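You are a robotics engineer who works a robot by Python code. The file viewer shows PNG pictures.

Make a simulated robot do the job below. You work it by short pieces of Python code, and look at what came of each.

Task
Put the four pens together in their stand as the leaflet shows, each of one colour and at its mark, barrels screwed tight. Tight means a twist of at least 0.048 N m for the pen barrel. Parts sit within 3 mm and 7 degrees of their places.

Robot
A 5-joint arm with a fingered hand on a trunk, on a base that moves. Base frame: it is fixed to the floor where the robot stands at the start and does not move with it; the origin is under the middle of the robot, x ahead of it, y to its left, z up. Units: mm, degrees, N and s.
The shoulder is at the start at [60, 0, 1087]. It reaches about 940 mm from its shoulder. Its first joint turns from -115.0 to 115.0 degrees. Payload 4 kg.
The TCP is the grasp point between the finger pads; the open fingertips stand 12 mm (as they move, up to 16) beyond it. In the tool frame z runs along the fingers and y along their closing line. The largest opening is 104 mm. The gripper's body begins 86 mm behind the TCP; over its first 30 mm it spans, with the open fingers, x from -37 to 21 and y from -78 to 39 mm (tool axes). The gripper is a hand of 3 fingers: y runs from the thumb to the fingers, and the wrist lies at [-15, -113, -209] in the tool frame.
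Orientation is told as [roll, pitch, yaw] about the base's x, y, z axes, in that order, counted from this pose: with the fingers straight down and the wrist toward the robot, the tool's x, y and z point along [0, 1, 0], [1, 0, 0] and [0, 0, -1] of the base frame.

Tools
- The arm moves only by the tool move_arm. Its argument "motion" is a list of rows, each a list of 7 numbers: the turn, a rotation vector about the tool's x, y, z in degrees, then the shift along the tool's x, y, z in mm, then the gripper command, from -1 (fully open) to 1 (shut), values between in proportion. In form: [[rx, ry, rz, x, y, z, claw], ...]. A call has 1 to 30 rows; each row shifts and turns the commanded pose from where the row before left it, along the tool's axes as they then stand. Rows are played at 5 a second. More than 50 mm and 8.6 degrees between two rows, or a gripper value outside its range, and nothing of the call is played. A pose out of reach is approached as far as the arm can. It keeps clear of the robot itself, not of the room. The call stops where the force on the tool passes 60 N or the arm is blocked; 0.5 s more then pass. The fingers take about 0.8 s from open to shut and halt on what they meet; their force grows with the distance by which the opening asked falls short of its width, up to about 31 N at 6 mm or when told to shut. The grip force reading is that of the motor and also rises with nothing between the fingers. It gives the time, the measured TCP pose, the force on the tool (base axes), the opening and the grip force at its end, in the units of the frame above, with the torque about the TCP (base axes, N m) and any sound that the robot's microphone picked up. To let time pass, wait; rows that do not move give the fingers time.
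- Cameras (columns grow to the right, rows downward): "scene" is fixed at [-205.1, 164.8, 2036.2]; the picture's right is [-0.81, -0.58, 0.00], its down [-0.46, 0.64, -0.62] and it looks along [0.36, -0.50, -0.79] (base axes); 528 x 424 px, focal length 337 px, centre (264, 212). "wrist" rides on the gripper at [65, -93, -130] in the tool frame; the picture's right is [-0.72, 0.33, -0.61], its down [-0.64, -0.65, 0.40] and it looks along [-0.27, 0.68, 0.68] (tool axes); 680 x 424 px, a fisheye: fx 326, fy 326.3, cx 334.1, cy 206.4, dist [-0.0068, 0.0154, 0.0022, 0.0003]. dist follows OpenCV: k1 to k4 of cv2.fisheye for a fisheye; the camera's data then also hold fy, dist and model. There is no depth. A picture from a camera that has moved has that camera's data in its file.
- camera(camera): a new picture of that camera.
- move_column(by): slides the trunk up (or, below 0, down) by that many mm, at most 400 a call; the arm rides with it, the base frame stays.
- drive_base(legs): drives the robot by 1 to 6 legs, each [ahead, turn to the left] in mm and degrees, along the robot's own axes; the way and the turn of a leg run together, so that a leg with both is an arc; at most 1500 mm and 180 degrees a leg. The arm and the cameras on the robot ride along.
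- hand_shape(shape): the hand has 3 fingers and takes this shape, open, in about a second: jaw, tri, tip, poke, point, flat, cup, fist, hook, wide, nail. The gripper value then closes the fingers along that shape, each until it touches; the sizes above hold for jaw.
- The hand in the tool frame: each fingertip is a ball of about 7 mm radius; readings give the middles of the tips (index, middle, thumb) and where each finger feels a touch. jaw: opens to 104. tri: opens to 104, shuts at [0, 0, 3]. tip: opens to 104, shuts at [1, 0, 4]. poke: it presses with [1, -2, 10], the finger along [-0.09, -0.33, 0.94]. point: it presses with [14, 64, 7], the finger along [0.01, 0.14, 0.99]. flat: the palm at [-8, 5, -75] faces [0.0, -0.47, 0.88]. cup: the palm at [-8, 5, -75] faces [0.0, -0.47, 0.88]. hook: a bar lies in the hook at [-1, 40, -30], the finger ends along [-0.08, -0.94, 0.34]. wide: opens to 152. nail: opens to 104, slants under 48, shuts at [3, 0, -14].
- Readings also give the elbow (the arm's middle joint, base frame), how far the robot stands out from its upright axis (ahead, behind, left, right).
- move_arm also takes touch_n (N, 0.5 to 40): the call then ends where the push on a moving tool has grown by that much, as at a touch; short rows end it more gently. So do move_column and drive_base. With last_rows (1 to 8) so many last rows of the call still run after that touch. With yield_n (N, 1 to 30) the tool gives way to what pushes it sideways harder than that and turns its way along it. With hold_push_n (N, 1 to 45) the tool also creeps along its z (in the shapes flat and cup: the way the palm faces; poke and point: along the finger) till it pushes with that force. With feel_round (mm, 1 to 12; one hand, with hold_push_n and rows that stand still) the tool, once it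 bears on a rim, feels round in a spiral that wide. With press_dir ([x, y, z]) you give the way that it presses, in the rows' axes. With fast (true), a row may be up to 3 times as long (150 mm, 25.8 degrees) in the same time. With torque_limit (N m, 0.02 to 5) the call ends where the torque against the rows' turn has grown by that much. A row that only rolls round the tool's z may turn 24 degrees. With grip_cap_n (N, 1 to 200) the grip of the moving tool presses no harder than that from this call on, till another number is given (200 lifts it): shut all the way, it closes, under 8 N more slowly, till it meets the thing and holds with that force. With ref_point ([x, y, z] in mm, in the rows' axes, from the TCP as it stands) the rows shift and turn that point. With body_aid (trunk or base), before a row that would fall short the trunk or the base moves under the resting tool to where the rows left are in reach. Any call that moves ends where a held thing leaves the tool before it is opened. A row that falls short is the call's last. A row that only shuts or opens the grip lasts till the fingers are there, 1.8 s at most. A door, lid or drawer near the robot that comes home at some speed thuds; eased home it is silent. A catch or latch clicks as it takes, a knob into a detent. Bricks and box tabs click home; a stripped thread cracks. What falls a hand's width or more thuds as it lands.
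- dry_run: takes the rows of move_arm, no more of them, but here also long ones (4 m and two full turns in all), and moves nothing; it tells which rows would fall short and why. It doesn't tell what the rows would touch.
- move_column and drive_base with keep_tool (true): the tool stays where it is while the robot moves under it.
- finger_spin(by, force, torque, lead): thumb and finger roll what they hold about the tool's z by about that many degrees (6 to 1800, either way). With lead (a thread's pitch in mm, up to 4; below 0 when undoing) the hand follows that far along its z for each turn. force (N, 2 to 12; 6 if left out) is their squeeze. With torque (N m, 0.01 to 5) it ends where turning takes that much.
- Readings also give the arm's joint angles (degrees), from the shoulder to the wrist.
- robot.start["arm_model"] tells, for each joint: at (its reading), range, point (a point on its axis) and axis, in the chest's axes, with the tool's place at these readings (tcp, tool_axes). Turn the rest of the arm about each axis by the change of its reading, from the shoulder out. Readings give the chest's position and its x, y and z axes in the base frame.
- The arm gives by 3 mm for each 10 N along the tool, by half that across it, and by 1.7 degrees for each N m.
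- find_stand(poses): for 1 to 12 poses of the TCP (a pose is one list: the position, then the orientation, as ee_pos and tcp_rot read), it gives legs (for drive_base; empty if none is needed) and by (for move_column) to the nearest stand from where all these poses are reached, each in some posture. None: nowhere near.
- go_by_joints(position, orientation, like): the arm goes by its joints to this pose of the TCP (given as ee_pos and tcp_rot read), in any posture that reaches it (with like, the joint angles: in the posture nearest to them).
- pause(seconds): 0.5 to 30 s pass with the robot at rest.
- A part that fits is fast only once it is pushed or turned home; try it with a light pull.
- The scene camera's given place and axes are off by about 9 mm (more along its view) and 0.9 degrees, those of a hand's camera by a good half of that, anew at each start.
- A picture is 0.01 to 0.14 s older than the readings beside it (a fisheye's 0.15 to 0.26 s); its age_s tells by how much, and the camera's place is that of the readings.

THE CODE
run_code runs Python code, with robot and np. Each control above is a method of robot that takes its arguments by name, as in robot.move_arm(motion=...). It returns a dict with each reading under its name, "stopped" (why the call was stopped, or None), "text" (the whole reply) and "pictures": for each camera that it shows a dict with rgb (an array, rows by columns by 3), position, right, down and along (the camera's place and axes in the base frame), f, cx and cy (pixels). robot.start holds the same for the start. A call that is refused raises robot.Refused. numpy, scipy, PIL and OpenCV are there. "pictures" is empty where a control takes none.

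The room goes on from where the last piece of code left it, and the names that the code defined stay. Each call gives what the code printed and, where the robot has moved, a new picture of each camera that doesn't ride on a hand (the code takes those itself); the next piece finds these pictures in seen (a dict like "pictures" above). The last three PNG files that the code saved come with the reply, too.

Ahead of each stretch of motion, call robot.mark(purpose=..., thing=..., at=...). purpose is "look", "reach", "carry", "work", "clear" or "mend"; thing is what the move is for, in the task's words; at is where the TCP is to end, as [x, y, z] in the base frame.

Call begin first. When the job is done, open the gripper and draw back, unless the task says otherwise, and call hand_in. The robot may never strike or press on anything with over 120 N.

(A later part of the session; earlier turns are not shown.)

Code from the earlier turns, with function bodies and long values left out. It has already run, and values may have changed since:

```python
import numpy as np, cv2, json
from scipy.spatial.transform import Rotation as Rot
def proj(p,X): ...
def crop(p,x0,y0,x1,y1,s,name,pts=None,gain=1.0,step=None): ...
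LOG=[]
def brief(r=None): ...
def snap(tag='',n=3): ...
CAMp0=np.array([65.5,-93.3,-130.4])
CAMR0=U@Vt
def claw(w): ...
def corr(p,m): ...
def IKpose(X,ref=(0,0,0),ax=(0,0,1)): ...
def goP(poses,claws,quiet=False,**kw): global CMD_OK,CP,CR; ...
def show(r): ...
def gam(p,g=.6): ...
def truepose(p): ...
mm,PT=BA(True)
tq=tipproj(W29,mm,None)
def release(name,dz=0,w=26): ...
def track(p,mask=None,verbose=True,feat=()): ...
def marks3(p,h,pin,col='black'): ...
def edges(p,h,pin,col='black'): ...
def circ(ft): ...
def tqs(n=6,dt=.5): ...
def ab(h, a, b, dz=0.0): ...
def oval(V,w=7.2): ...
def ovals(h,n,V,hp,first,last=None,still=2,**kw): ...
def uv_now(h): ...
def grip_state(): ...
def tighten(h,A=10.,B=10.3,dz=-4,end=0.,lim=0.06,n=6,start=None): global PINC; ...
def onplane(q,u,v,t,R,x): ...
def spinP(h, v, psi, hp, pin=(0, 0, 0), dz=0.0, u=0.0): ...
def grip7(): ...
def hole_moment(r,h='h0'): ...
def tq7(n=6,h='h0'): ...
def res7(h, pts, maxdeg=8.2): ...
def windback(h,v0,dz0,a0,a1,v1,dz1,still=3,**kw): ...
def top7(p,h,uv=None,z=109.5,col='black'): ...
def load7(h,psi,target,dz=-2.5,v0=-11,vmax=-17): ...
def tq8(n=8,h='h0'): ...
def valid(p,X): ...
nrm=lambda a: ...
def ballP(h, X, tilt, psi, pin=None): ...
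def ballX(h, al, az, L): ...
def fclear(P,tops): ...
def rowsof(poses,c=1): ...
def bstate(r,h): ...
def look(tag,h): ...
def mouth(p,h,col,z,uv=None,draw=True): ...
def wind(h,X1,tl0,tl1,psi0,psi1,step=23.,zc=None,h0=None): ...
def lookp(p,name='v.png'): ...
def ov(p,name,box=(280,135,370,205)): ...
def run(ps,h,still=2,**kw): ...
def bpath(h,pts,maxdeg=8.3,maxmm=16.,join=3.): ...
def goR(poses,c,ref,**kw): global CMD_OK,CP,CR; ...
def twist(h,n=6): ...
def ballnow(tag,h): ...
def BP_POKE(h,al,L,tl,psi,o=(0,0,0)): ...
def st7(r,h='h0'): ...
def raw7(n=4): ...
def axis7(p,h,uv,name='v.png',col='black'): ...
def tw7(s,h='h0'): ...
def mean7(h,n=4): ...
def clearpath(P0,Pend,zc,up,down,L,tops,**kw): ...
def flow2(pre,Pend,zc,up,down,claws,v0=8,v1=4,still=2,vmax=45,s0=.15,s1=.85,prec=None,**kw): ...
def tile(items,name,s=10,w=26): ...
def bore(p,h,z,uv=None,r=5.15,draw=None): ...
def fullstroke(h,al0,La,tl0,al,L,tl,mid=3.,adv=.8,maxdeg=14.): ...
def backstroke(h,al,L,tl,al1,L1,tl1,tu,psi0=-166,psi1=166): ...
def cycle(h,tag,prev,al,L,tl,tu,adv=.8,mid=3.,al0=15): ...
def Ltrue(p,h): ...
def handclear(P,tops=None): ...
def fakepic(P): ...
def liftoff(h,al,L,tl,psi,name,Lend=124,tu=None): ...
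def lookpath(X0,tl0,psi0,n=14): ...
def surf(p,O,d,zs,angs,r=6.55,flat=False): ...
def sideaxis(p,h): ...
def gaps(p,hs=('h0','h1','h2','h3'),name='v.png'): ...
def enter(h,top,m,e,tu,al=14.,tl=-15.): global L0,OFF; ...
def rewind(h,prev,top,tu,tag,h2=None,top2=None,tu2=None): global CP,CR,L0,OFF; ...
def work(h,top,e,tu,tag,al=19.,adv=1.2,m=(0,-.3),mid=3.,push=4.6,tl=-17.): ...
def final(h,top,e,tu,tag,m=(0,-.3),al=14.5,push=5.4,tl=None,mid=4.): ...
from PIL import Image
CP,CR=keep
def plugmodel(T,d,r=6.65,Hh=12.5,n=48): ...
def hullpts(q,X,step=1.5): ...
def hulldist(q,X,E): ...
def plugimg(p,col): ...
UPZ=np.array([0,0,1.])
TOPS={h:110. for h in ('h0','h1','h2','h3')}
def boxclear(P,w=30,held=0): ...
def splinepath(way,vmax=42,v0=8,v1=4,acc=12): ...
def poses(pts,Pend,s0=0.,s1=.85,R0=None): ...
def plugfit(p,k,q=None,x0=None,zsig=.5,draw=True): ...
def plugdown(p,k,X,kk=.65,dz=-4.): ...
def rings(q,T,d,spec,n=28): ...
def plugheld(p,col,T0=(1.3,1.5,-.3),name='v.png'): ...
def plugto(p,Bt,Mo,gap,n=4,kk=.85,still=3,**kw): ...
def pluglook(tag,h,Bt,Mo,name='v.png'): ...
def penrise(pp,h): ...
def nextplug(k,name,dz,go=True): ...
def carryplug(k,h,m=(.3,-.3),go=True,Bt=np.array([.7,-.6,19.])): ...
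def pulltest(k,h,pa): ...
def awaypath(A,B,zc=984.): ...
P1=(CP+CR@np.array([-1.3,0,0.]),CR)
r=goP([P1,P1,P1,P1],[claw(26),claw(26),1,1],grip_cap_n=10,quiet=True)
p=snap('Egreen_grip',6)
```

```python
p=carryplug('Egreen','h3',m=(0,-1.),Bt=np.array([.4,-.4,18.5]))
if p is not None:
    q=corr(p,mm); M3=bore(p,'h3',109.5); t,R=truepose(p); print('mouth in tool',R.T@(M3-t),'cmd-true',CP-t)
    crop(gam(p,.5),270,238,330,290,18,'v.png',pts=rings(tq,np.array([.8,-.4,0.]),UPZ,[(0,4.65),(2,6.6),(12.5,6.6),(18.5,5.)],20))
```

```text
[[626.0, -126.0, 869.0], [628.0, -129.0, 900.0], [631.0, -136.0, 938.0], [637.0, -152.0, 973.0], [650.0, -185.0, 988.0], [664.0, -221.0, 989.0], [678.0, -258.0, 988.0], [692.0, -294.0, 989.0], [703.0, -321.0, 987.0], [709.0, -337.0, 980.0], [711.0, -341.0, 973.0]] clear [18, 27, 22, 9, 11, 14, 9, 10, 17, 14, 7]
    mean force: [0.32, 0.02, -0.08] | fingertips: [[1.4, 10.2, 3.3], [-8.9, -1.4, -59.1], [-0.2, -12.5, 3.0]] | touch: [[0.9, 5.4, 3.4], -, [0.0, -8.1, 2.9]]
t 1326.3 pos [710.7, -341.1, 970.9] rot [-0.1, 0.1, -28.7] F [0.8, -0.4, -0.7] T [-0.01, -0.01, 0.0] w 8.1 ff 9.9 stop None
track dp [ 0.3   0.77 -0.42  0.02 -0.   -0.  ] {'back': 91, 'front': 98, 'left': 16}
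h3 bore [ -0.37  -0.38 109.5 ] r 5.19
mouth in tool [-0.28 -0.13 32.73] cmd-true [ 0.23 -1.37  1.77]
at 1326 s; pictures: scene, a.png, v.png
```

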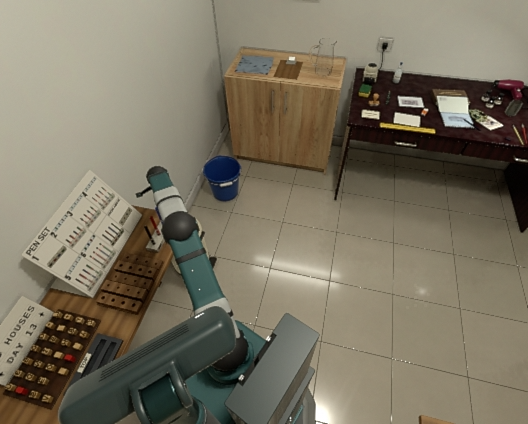

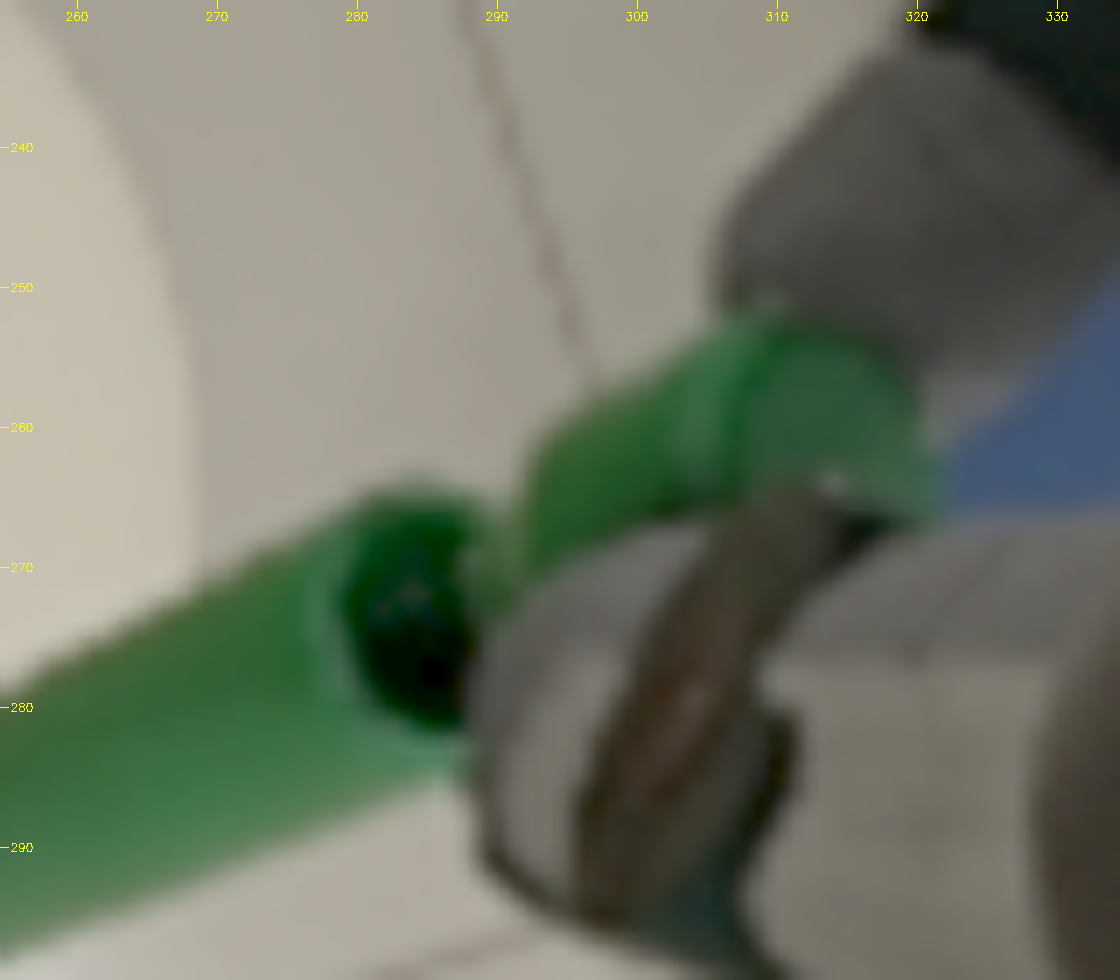

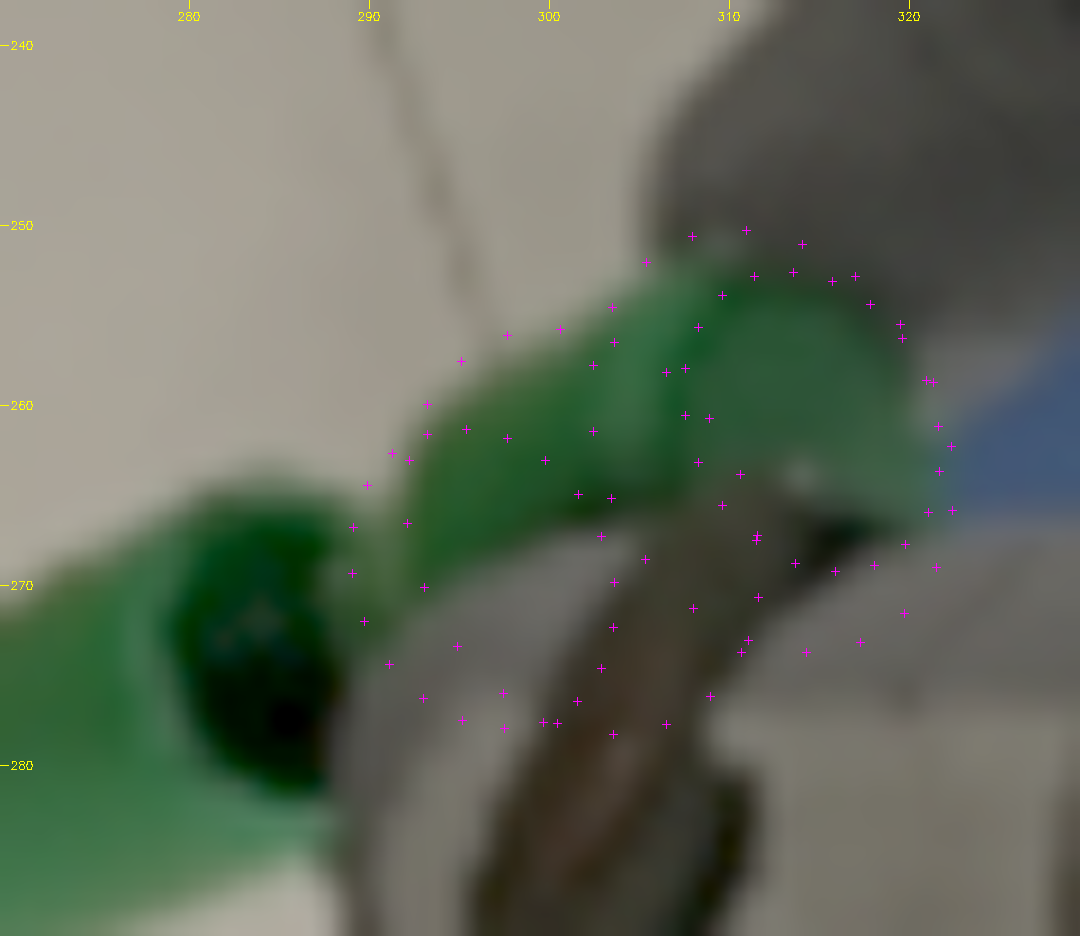

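```python
Bt=np.array([.5,-1.0,18.7]); Mo=PT['h3']+[-.35,-.4,109.5]
plugto(p,Bt,Mo,2.8); p=pluglook('Egreen_near','h3',Bt,Mo)
```

```text
mean force: [-0.69, 0.14, -0.31] | fingertips: [[1.4, 10.2, 3.3], [-8.9, -1.4, -59.1], [-0.2, -12.5, 3.0]] | touch: [[0.8, 5.6, 4.5], -, [0.3, -7.4, 3.0]]
t 1327.8 pos [711.1, -343.0, 960.2] rot [-0.1, 0.1, -28.7] F [-0.1, 0.1, 0.5] T [0.01, 0.03, -0.02] w 8.1 ff 10.2 stop None
track dp [-0.08  0.71 -0.32  0.01  0.    0.  ] {'back': 84, 'front': 98, 'left': 12}
mouth - stem end (tool) [ 0.58 -0.34  2.93] cmd-true [ 0.15 -0.51  1.11]
at 1328 s; pictures: scene, v.png
```

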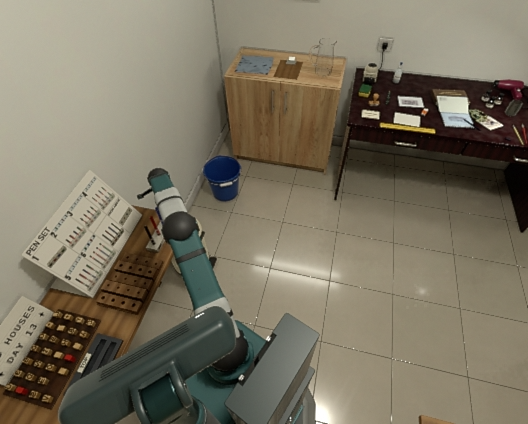

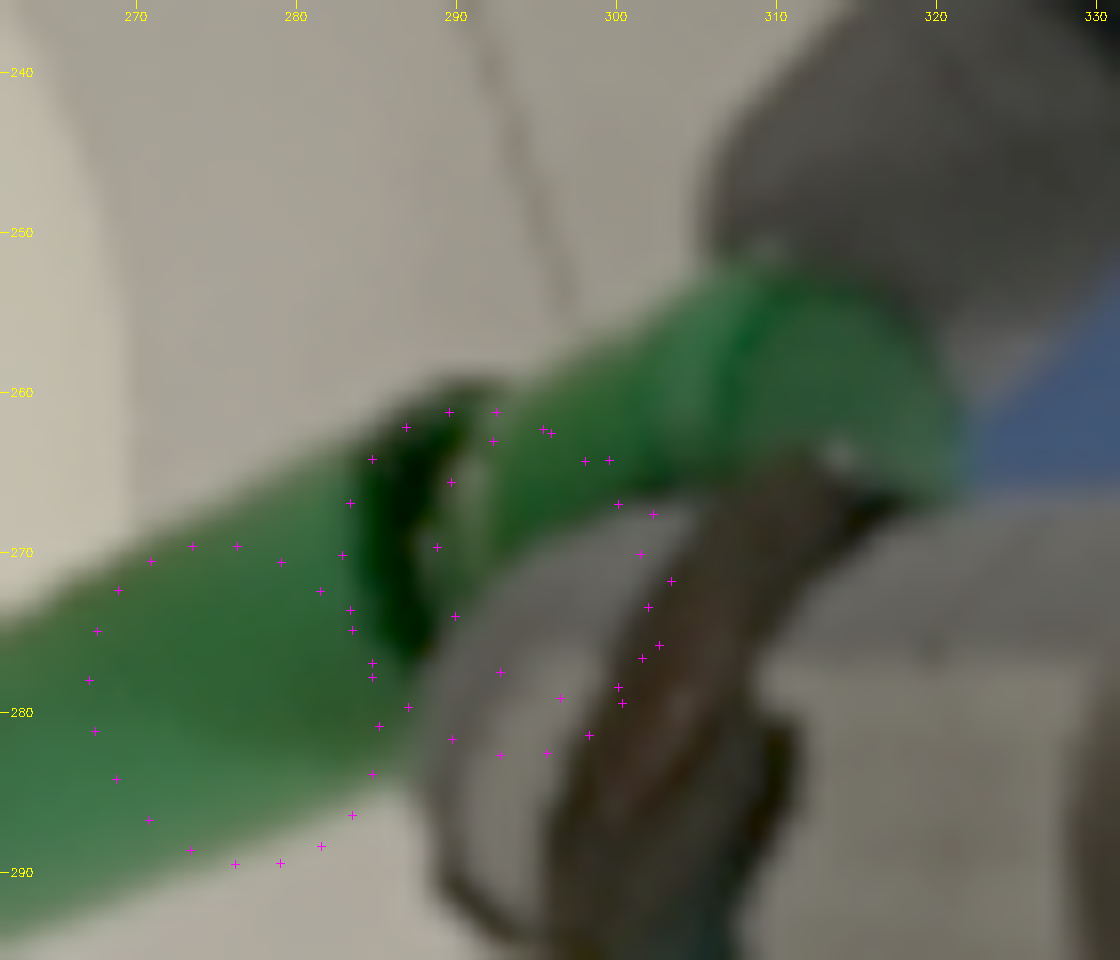

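```python
robot.mark(purpose='work',thing='green plug',at=[711.,-340.,951.])
dxy=(CR@np.array([1.6,.35,0]))[:2]
ps=[(CP+np.r_[dxy,-z],CR) for z in (.3,1.2,2.5,4,5.5,7,8.5,10,11.5,13,14.5)]
r=goP(ps,1,touch_n=4.5,quiet=True); show(r); brief(); print(r.get('heard'))
p=pluglook('Egreen_touch','h3',Bt,Mo,'b.png')
if r.get('heard')=='snap': dz=pulltest('Egreen','h3',p)
```

```text
fingertips: [[1.0, 9.3, 3.4], [-8.9, -1.4, -59.1], [-0.2, -12.5, 3.0]] | touch: [[1.4, 4.8, 3.9], -, [0.0, -8.2, 3.3]] | heard: snap | stopped in row 11: the force on the tool changed by as much as was asked; the commanded pose now lies on the row's line, as far along as the tool got
t 1330.6 pos [712.7, -342.8, 950.9] rot [-0.1, 0.1, -28.7] F [0.5, 0.6, 1.5] T [-0.03, 0.01, -0.01] w 8.5 ff 10.1 stop stopped in row 11: the force on the tool changed by as much as was asked; the commanded pose now lies on the row's line, as far along as the tool got
snap
track dp [-0.06  0.23 -0.05  0.01  0.    0.01] {'back': 84, 'front': 98, 'left': 12}
mouth - stem end (tool) [-0.62 -1.61 -6.04] cmd-true [-0.45  0.28 -4.41]
    mean force: [-0.41, -0.41, -0.56] | fingertips: [[1.0, 9.3, 3.4], [-8.9, -1.4, -59.1], [-0.2, -12.5, 3.0]] | touch: [[1.0, 5.1, 3.9], -, [-0.3, -8.0, 2.7]]
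t 1331.4 pos [713.9, -340.8, 956.3] rot [-0.1, 0.1, -28.7] F [-0.5, 0.4, -0.1] T [0.02, 0.04, 0.0] w 8.5 ff 9.9 stop None
track dp [-0.17  0.95 -1.71  0.01  0.01 -0.04] {'back': 89, 'front': 98, 'left': 12}
rose 3.7
at 1331 s; pictures: scene, b.png, v.png, a.png
```

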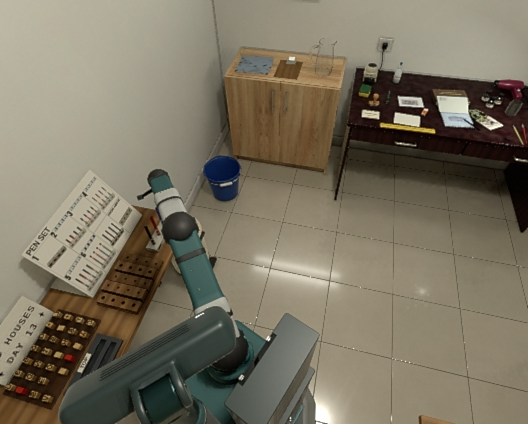

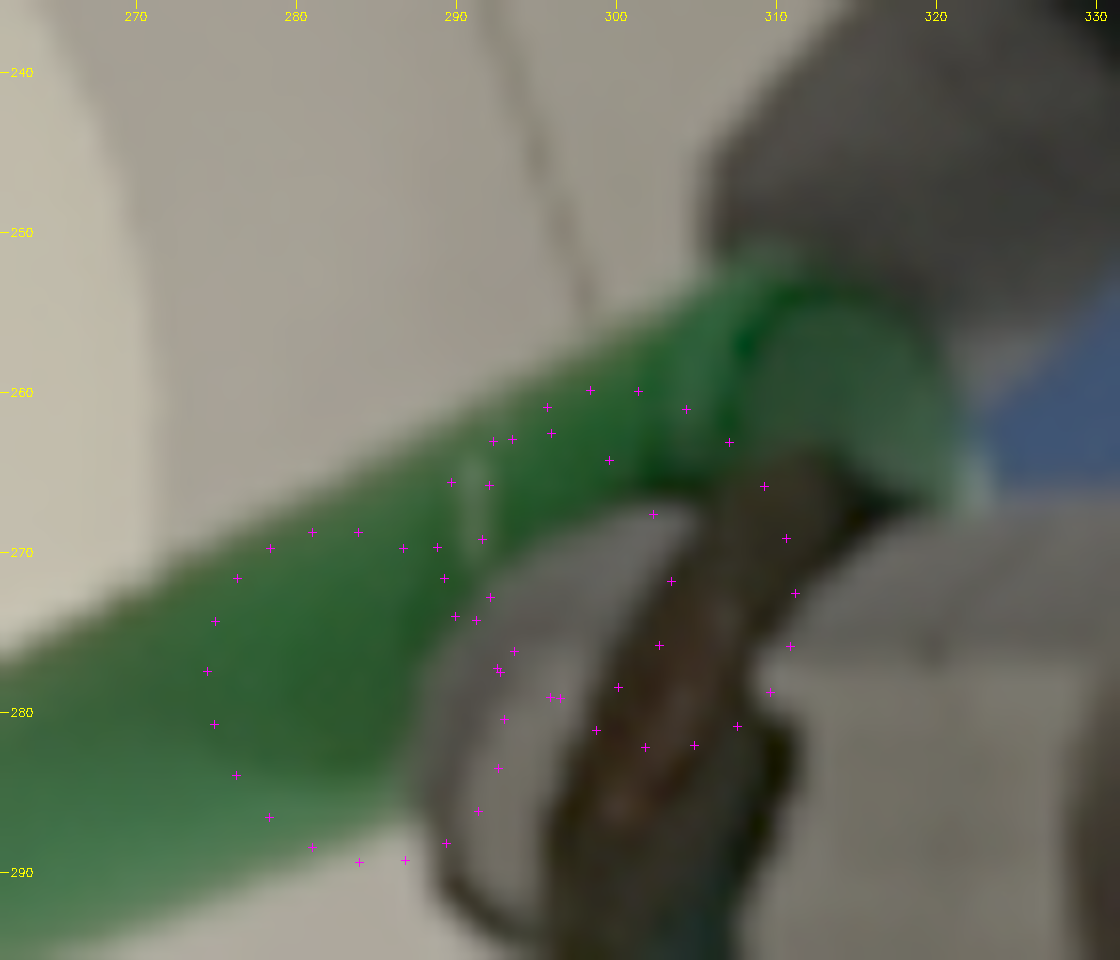

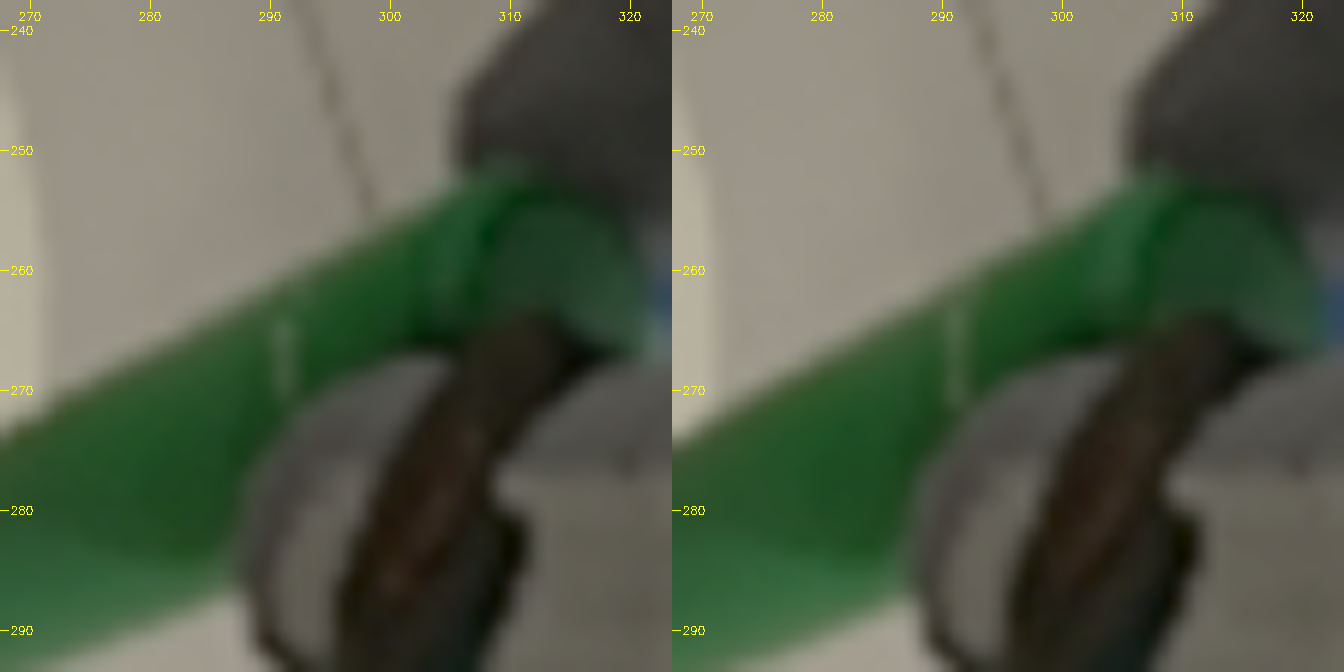

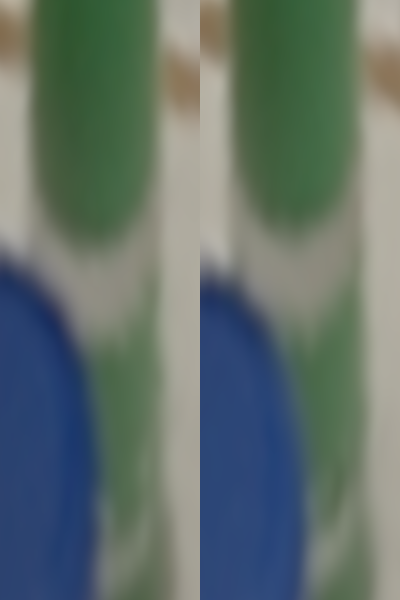

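```python
TOPS['h3']=123.
def camat(P):
    q=dict(p); t,R=P; q['position']=t+R@(CAMp0+mm[:3]); q['right'],q['down'],q['along']=CAMR0@Rot.from_rotvec(mm[3:6],degrees=True).as_matrix().T@R.T; return q
for X,a in (((565,-305,935),40),((560,-300,950),35),((545,-300,950),40),((560,-320,960),30)):
    ax=np.array([0,np.sin(np.radians(-a)),np.cos(np.radians(a))]); P=IKpose(X,(0,0,0),ax); q=camat(P)
    print(X,a,'z',P[1][:,2].round(2),'cam',q['position'].round(0),'clear',round(boxclear(P,104)),[(proj(q,PT[h]).round().tolist(),proj(q,PT[h]+[0,0,122]).round().tolist()) for h in TOPS])
```

```text
(565, -305, 935) 40 z [ 0.54 -0.35 -0.77] cam [ 462. -169.  977.] clear 66 [([59.0, 225.0], [156.0, 72.0]), ([115.0, 235.0], [207.0, 107.0]), ([160.0, 241.0], [246.0, 133.0]), ([196.0, 246.0], [275.0, 153.0])]
(560, -300, 950) 35 z [ 0.48 -0.31 -0.82] cam [ 460. -167. 1006.] clear 70 [([68.0, 231.0], [149.0, 91.0]), ([121.0, 236.0], [203.0, 119.0]), ([165.0, 240.0], [244.0, 140.0]), ([201.0, 243.0], [275.0, 156.0])]
(545, -300, 950) 40 z [ 0.54 -0.35 -0.77] cam [ 444. -163.  992.] clear 87 [([60.0, 226.0], [144.0, 88.0]), ([110.0, 234.0], [193.0, 117.0]), ([152.0, 240.0], [230.0, 140.0]), ([187.0, 245.0], [259.0, 158.0])]
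(560, -320, 960) 30 z [ 0.41 -0.28 -0.87] cam [ 469. -187. 1029.] clear 81 [([47.0, 225.0], [110.0, 86.0]), ([102.0, 227.0], [173.0, 109.0]), ([148.0, 228.0], [221.0, 127.0]), ([186.0, 229.0], [258.0, 141.0])]
at 1331 s; pictures: none, as the robot has not moved
```

```python
a=35; ax=np.array([0,np.sin(np.radians(-a)),np.cos(np.radians(a))]); Pe=IKpose((550,-297,965),(0,0,0),ax)
base=CP+[0,0,-3.9]; pre=[(base+[0,0,z],CR) for z in (5,15)]
pts=splinepath([pre[-1][0],base+[-7,2,31],base+[-45,13,44],base+[-110,31,32],Pe[0]],v0=12,vmax=30); ps=poses(pts,Pe,.1,1.)
ws=[26,26,30,45,65,85]+[104]*20; cl=[round(boxclear(P,w)) for P,w in zip(ps,ws)]; print(pts.round(0).tolist(),cl,max(np.linalg.norm(x[:3]) for x in rowsof(pre+ps)))
if min(cl)>=7 and max(np.linalg.norm(x[:3]) for x in rowsof(pre+ps))<8.6:
    release('green plug',-3.9,26)
    robot.mark(purpose='clear',thing='pens',at=[float(v) for v in Pe[0]])
    ps=pre+ps+[Pe]*3; r=goP(ps,[claw(26)]*2+[claw(w) for w in ws[:len(ps)-2]],quiet=True); show(r); brief()
    p=snap('final',16); track(p); Image.fromarray(gam(p,.7)).resize((1360,848),Image.LANCZOS).save('a.png')
```

```text
[[706.0, -339.0, 982.0], [683.0, -332.0, 994.0], [656.0, -325.0, 995.0], [629.0, -317.0, 991.0], [602.0, -310.0, 983.0], [576.0, -303.0, 975.0], [558.0, -299.0, 968.0], [550.0, -297.0, 965.0]] [11, 24, 33, 42, 53, 66, 78, 84] 7.4906558058066715
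t 1333.4 pos [713.4, -340.0, 951.4] rot [-0.1, 0.1, -28.6] F [0.4, -0.1, -0.1] T [0.0, 0.01, 0.0] w 25.9 ff 0.1 stop None
    mean force: [-0.15, -0.04, -0.06] | fingertips: [[0.7, 19.7, 4.3], [-7.9, -3.4, -47.8], [-1.0, -20.9, 2.7]]
    mean force: [-0.62, -0.67, 0.1] | fingertips: [[0.2, 57.2, 2.0], [-7.9, -3.4, -47.8], [0.2, -59.1, 1.6]]
t 1336.1 pos [550.1, -297.0, 965.1] rot [-0.1, -34.9, -32.5] F [-0.9, -0.2, 0.0] T [0.0, 0.03, 0.06] w 97.4 ff 0.1 stop None
track dp [ 0.41  0.59  0.46  0.03 -0.   -0.02] {'back': 57, 'front': 80, 'left': 23}
at 1337 s; pictures: scene, a.png
```

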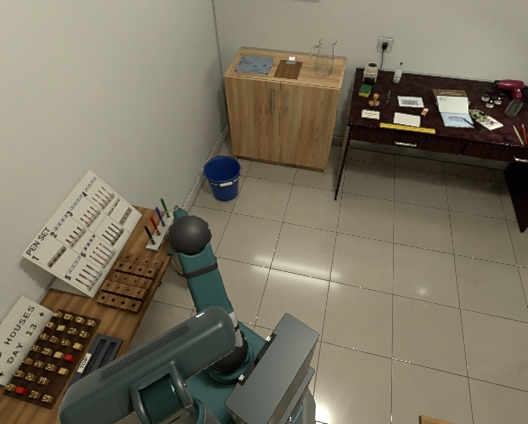

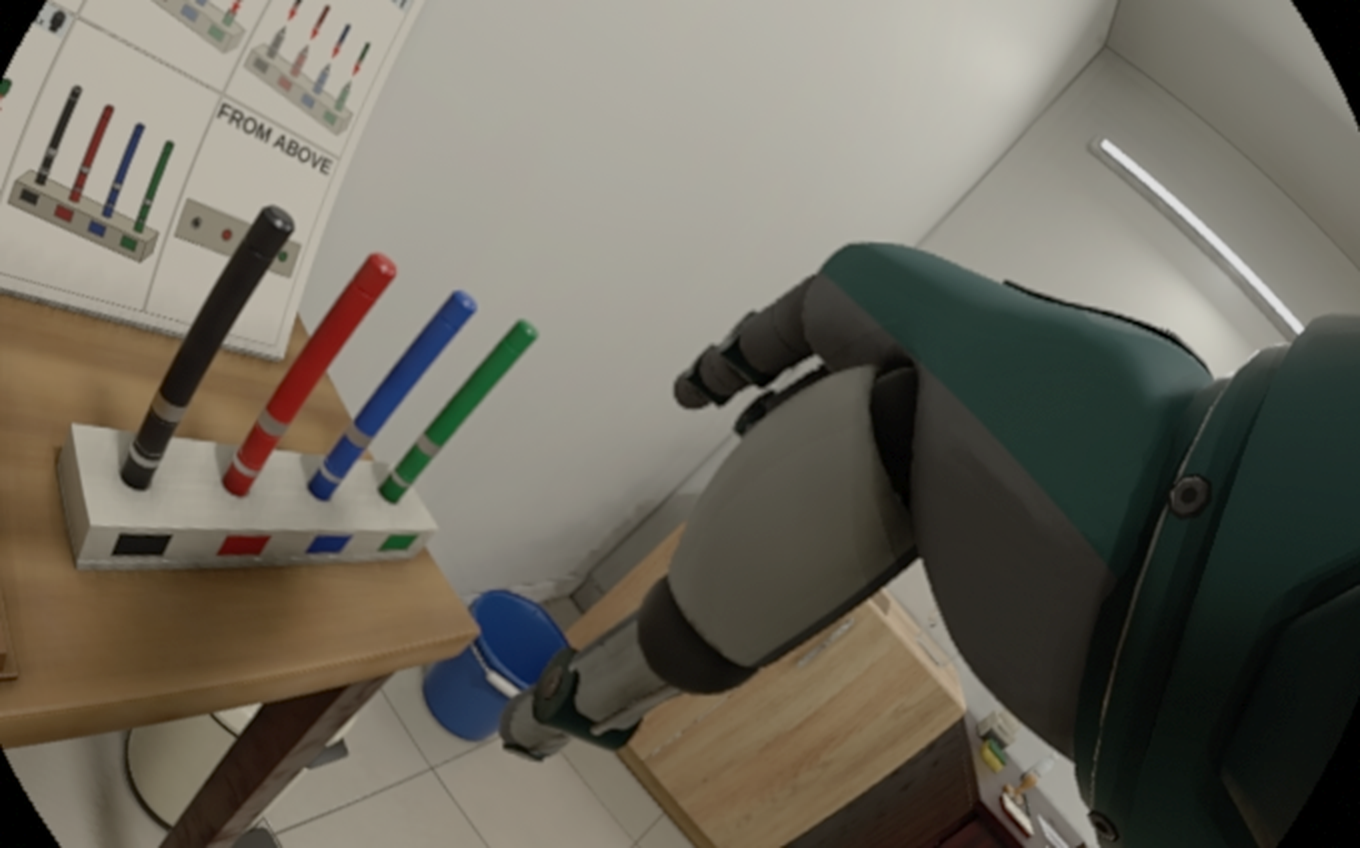

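```python
ims=[]
for h in TOPS:
    O,d,rad=sideaxis(p,h); print(h,'lean deg %.1f'%np.degrees(np.arccos(d[2])),'base off',(O-PT[h]).round(1))
    A=surf(p,PT[h],UPZ,np.arange(132,-8,-.16),np.arange(-14,14,.16),flat=True); ims.append((255*np.clip(A/255,0,1)**.6).astype(np.uint8))
Image.fromarray(np.hstack(ims)).save('a.png')
try: gaps(p,name='v.png')
except Exception as ex: print(ex)
s0=robot.start['pictures']['scene']['rgb']; s1=robot.camera(camera='scene')['pictures']['scene']['rgb']
Image.fromarray(np.hstack([s0,s1])).resize((1584,636),Image.LANCZOS).save('b.png')
print([ (round(s['time']),s['heard']) for i,s in enumerate(LOG) if 'heard' in s['text']])
```

```text
h0 lean deg 0.2 base off [0.  0.1 0. ]
h1 lean deg 0.4 base off [0.  0.1 0. ]
h2 lean deg 0.2 base off [-0. -0.  0.]
h3 lean deg 0.1 base off [-0.  -0.1  0. ]
h0 r 6.50 cap band 12.60..16.19 barrel band 37.17..44.50  top-cap 30.11 low-cap 22.78 lean [0. 0.]
h1 r 6.35 cap band 12.75..16.50 barrel band 37.35..44.90  top-cap 30.28 low-cap 22.73 lean [0.   0.01]
h2 r 6.40 cap band 13.10..16.66 barrel band 37.60..45.10  top-cap 30.22 low-cap 22.73 lean [0. 0.]
h3 r 6.35 cap band 13.24..16.85 barrel band 37.75..45.40  top-cap 30.35 low-cap 22.71 lean [0. 0.]
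[(116, 'snap'), (132, 'snap'), (146, 'snap'), (160, 'snap'), (174, 'snap'), (210, 'snap'), (232, 'snap'), (282, 'snap'), (1280, 'snap'), (1297, 'snap'), (1314, 'snap'), (1331, 'snap')]
at 1339 s; pictures: a.png, v.png, b.png
```

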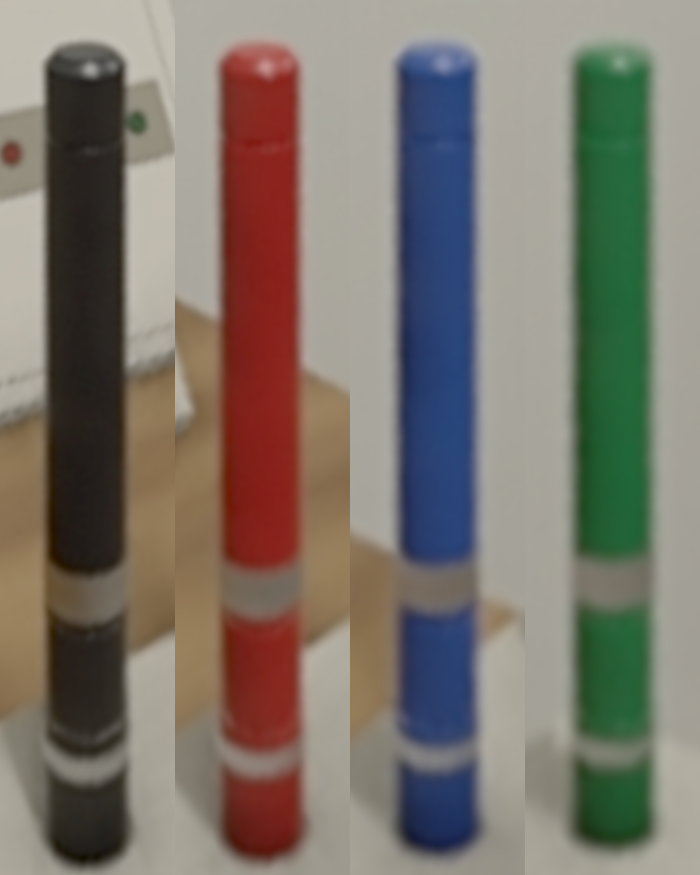

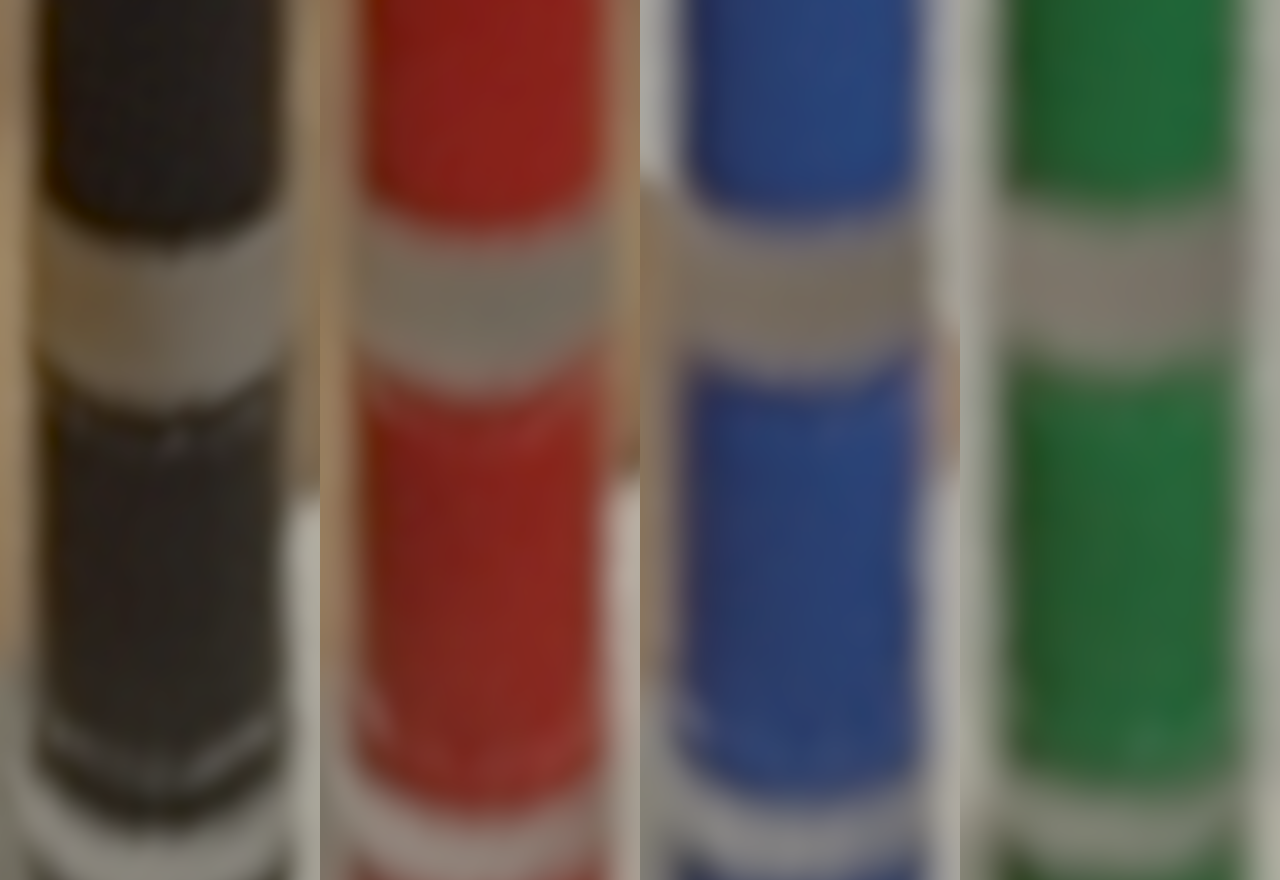

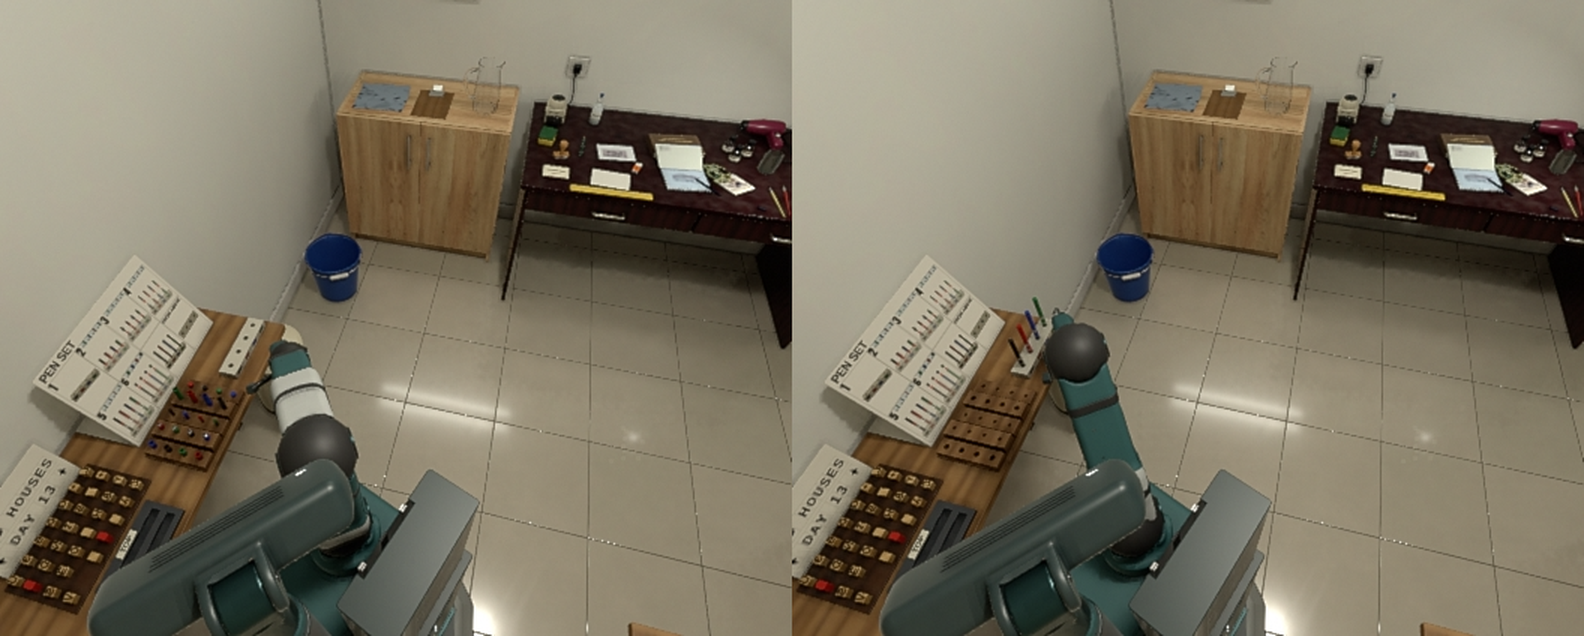

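Request:
hand_in()

```text
Handed in.
```

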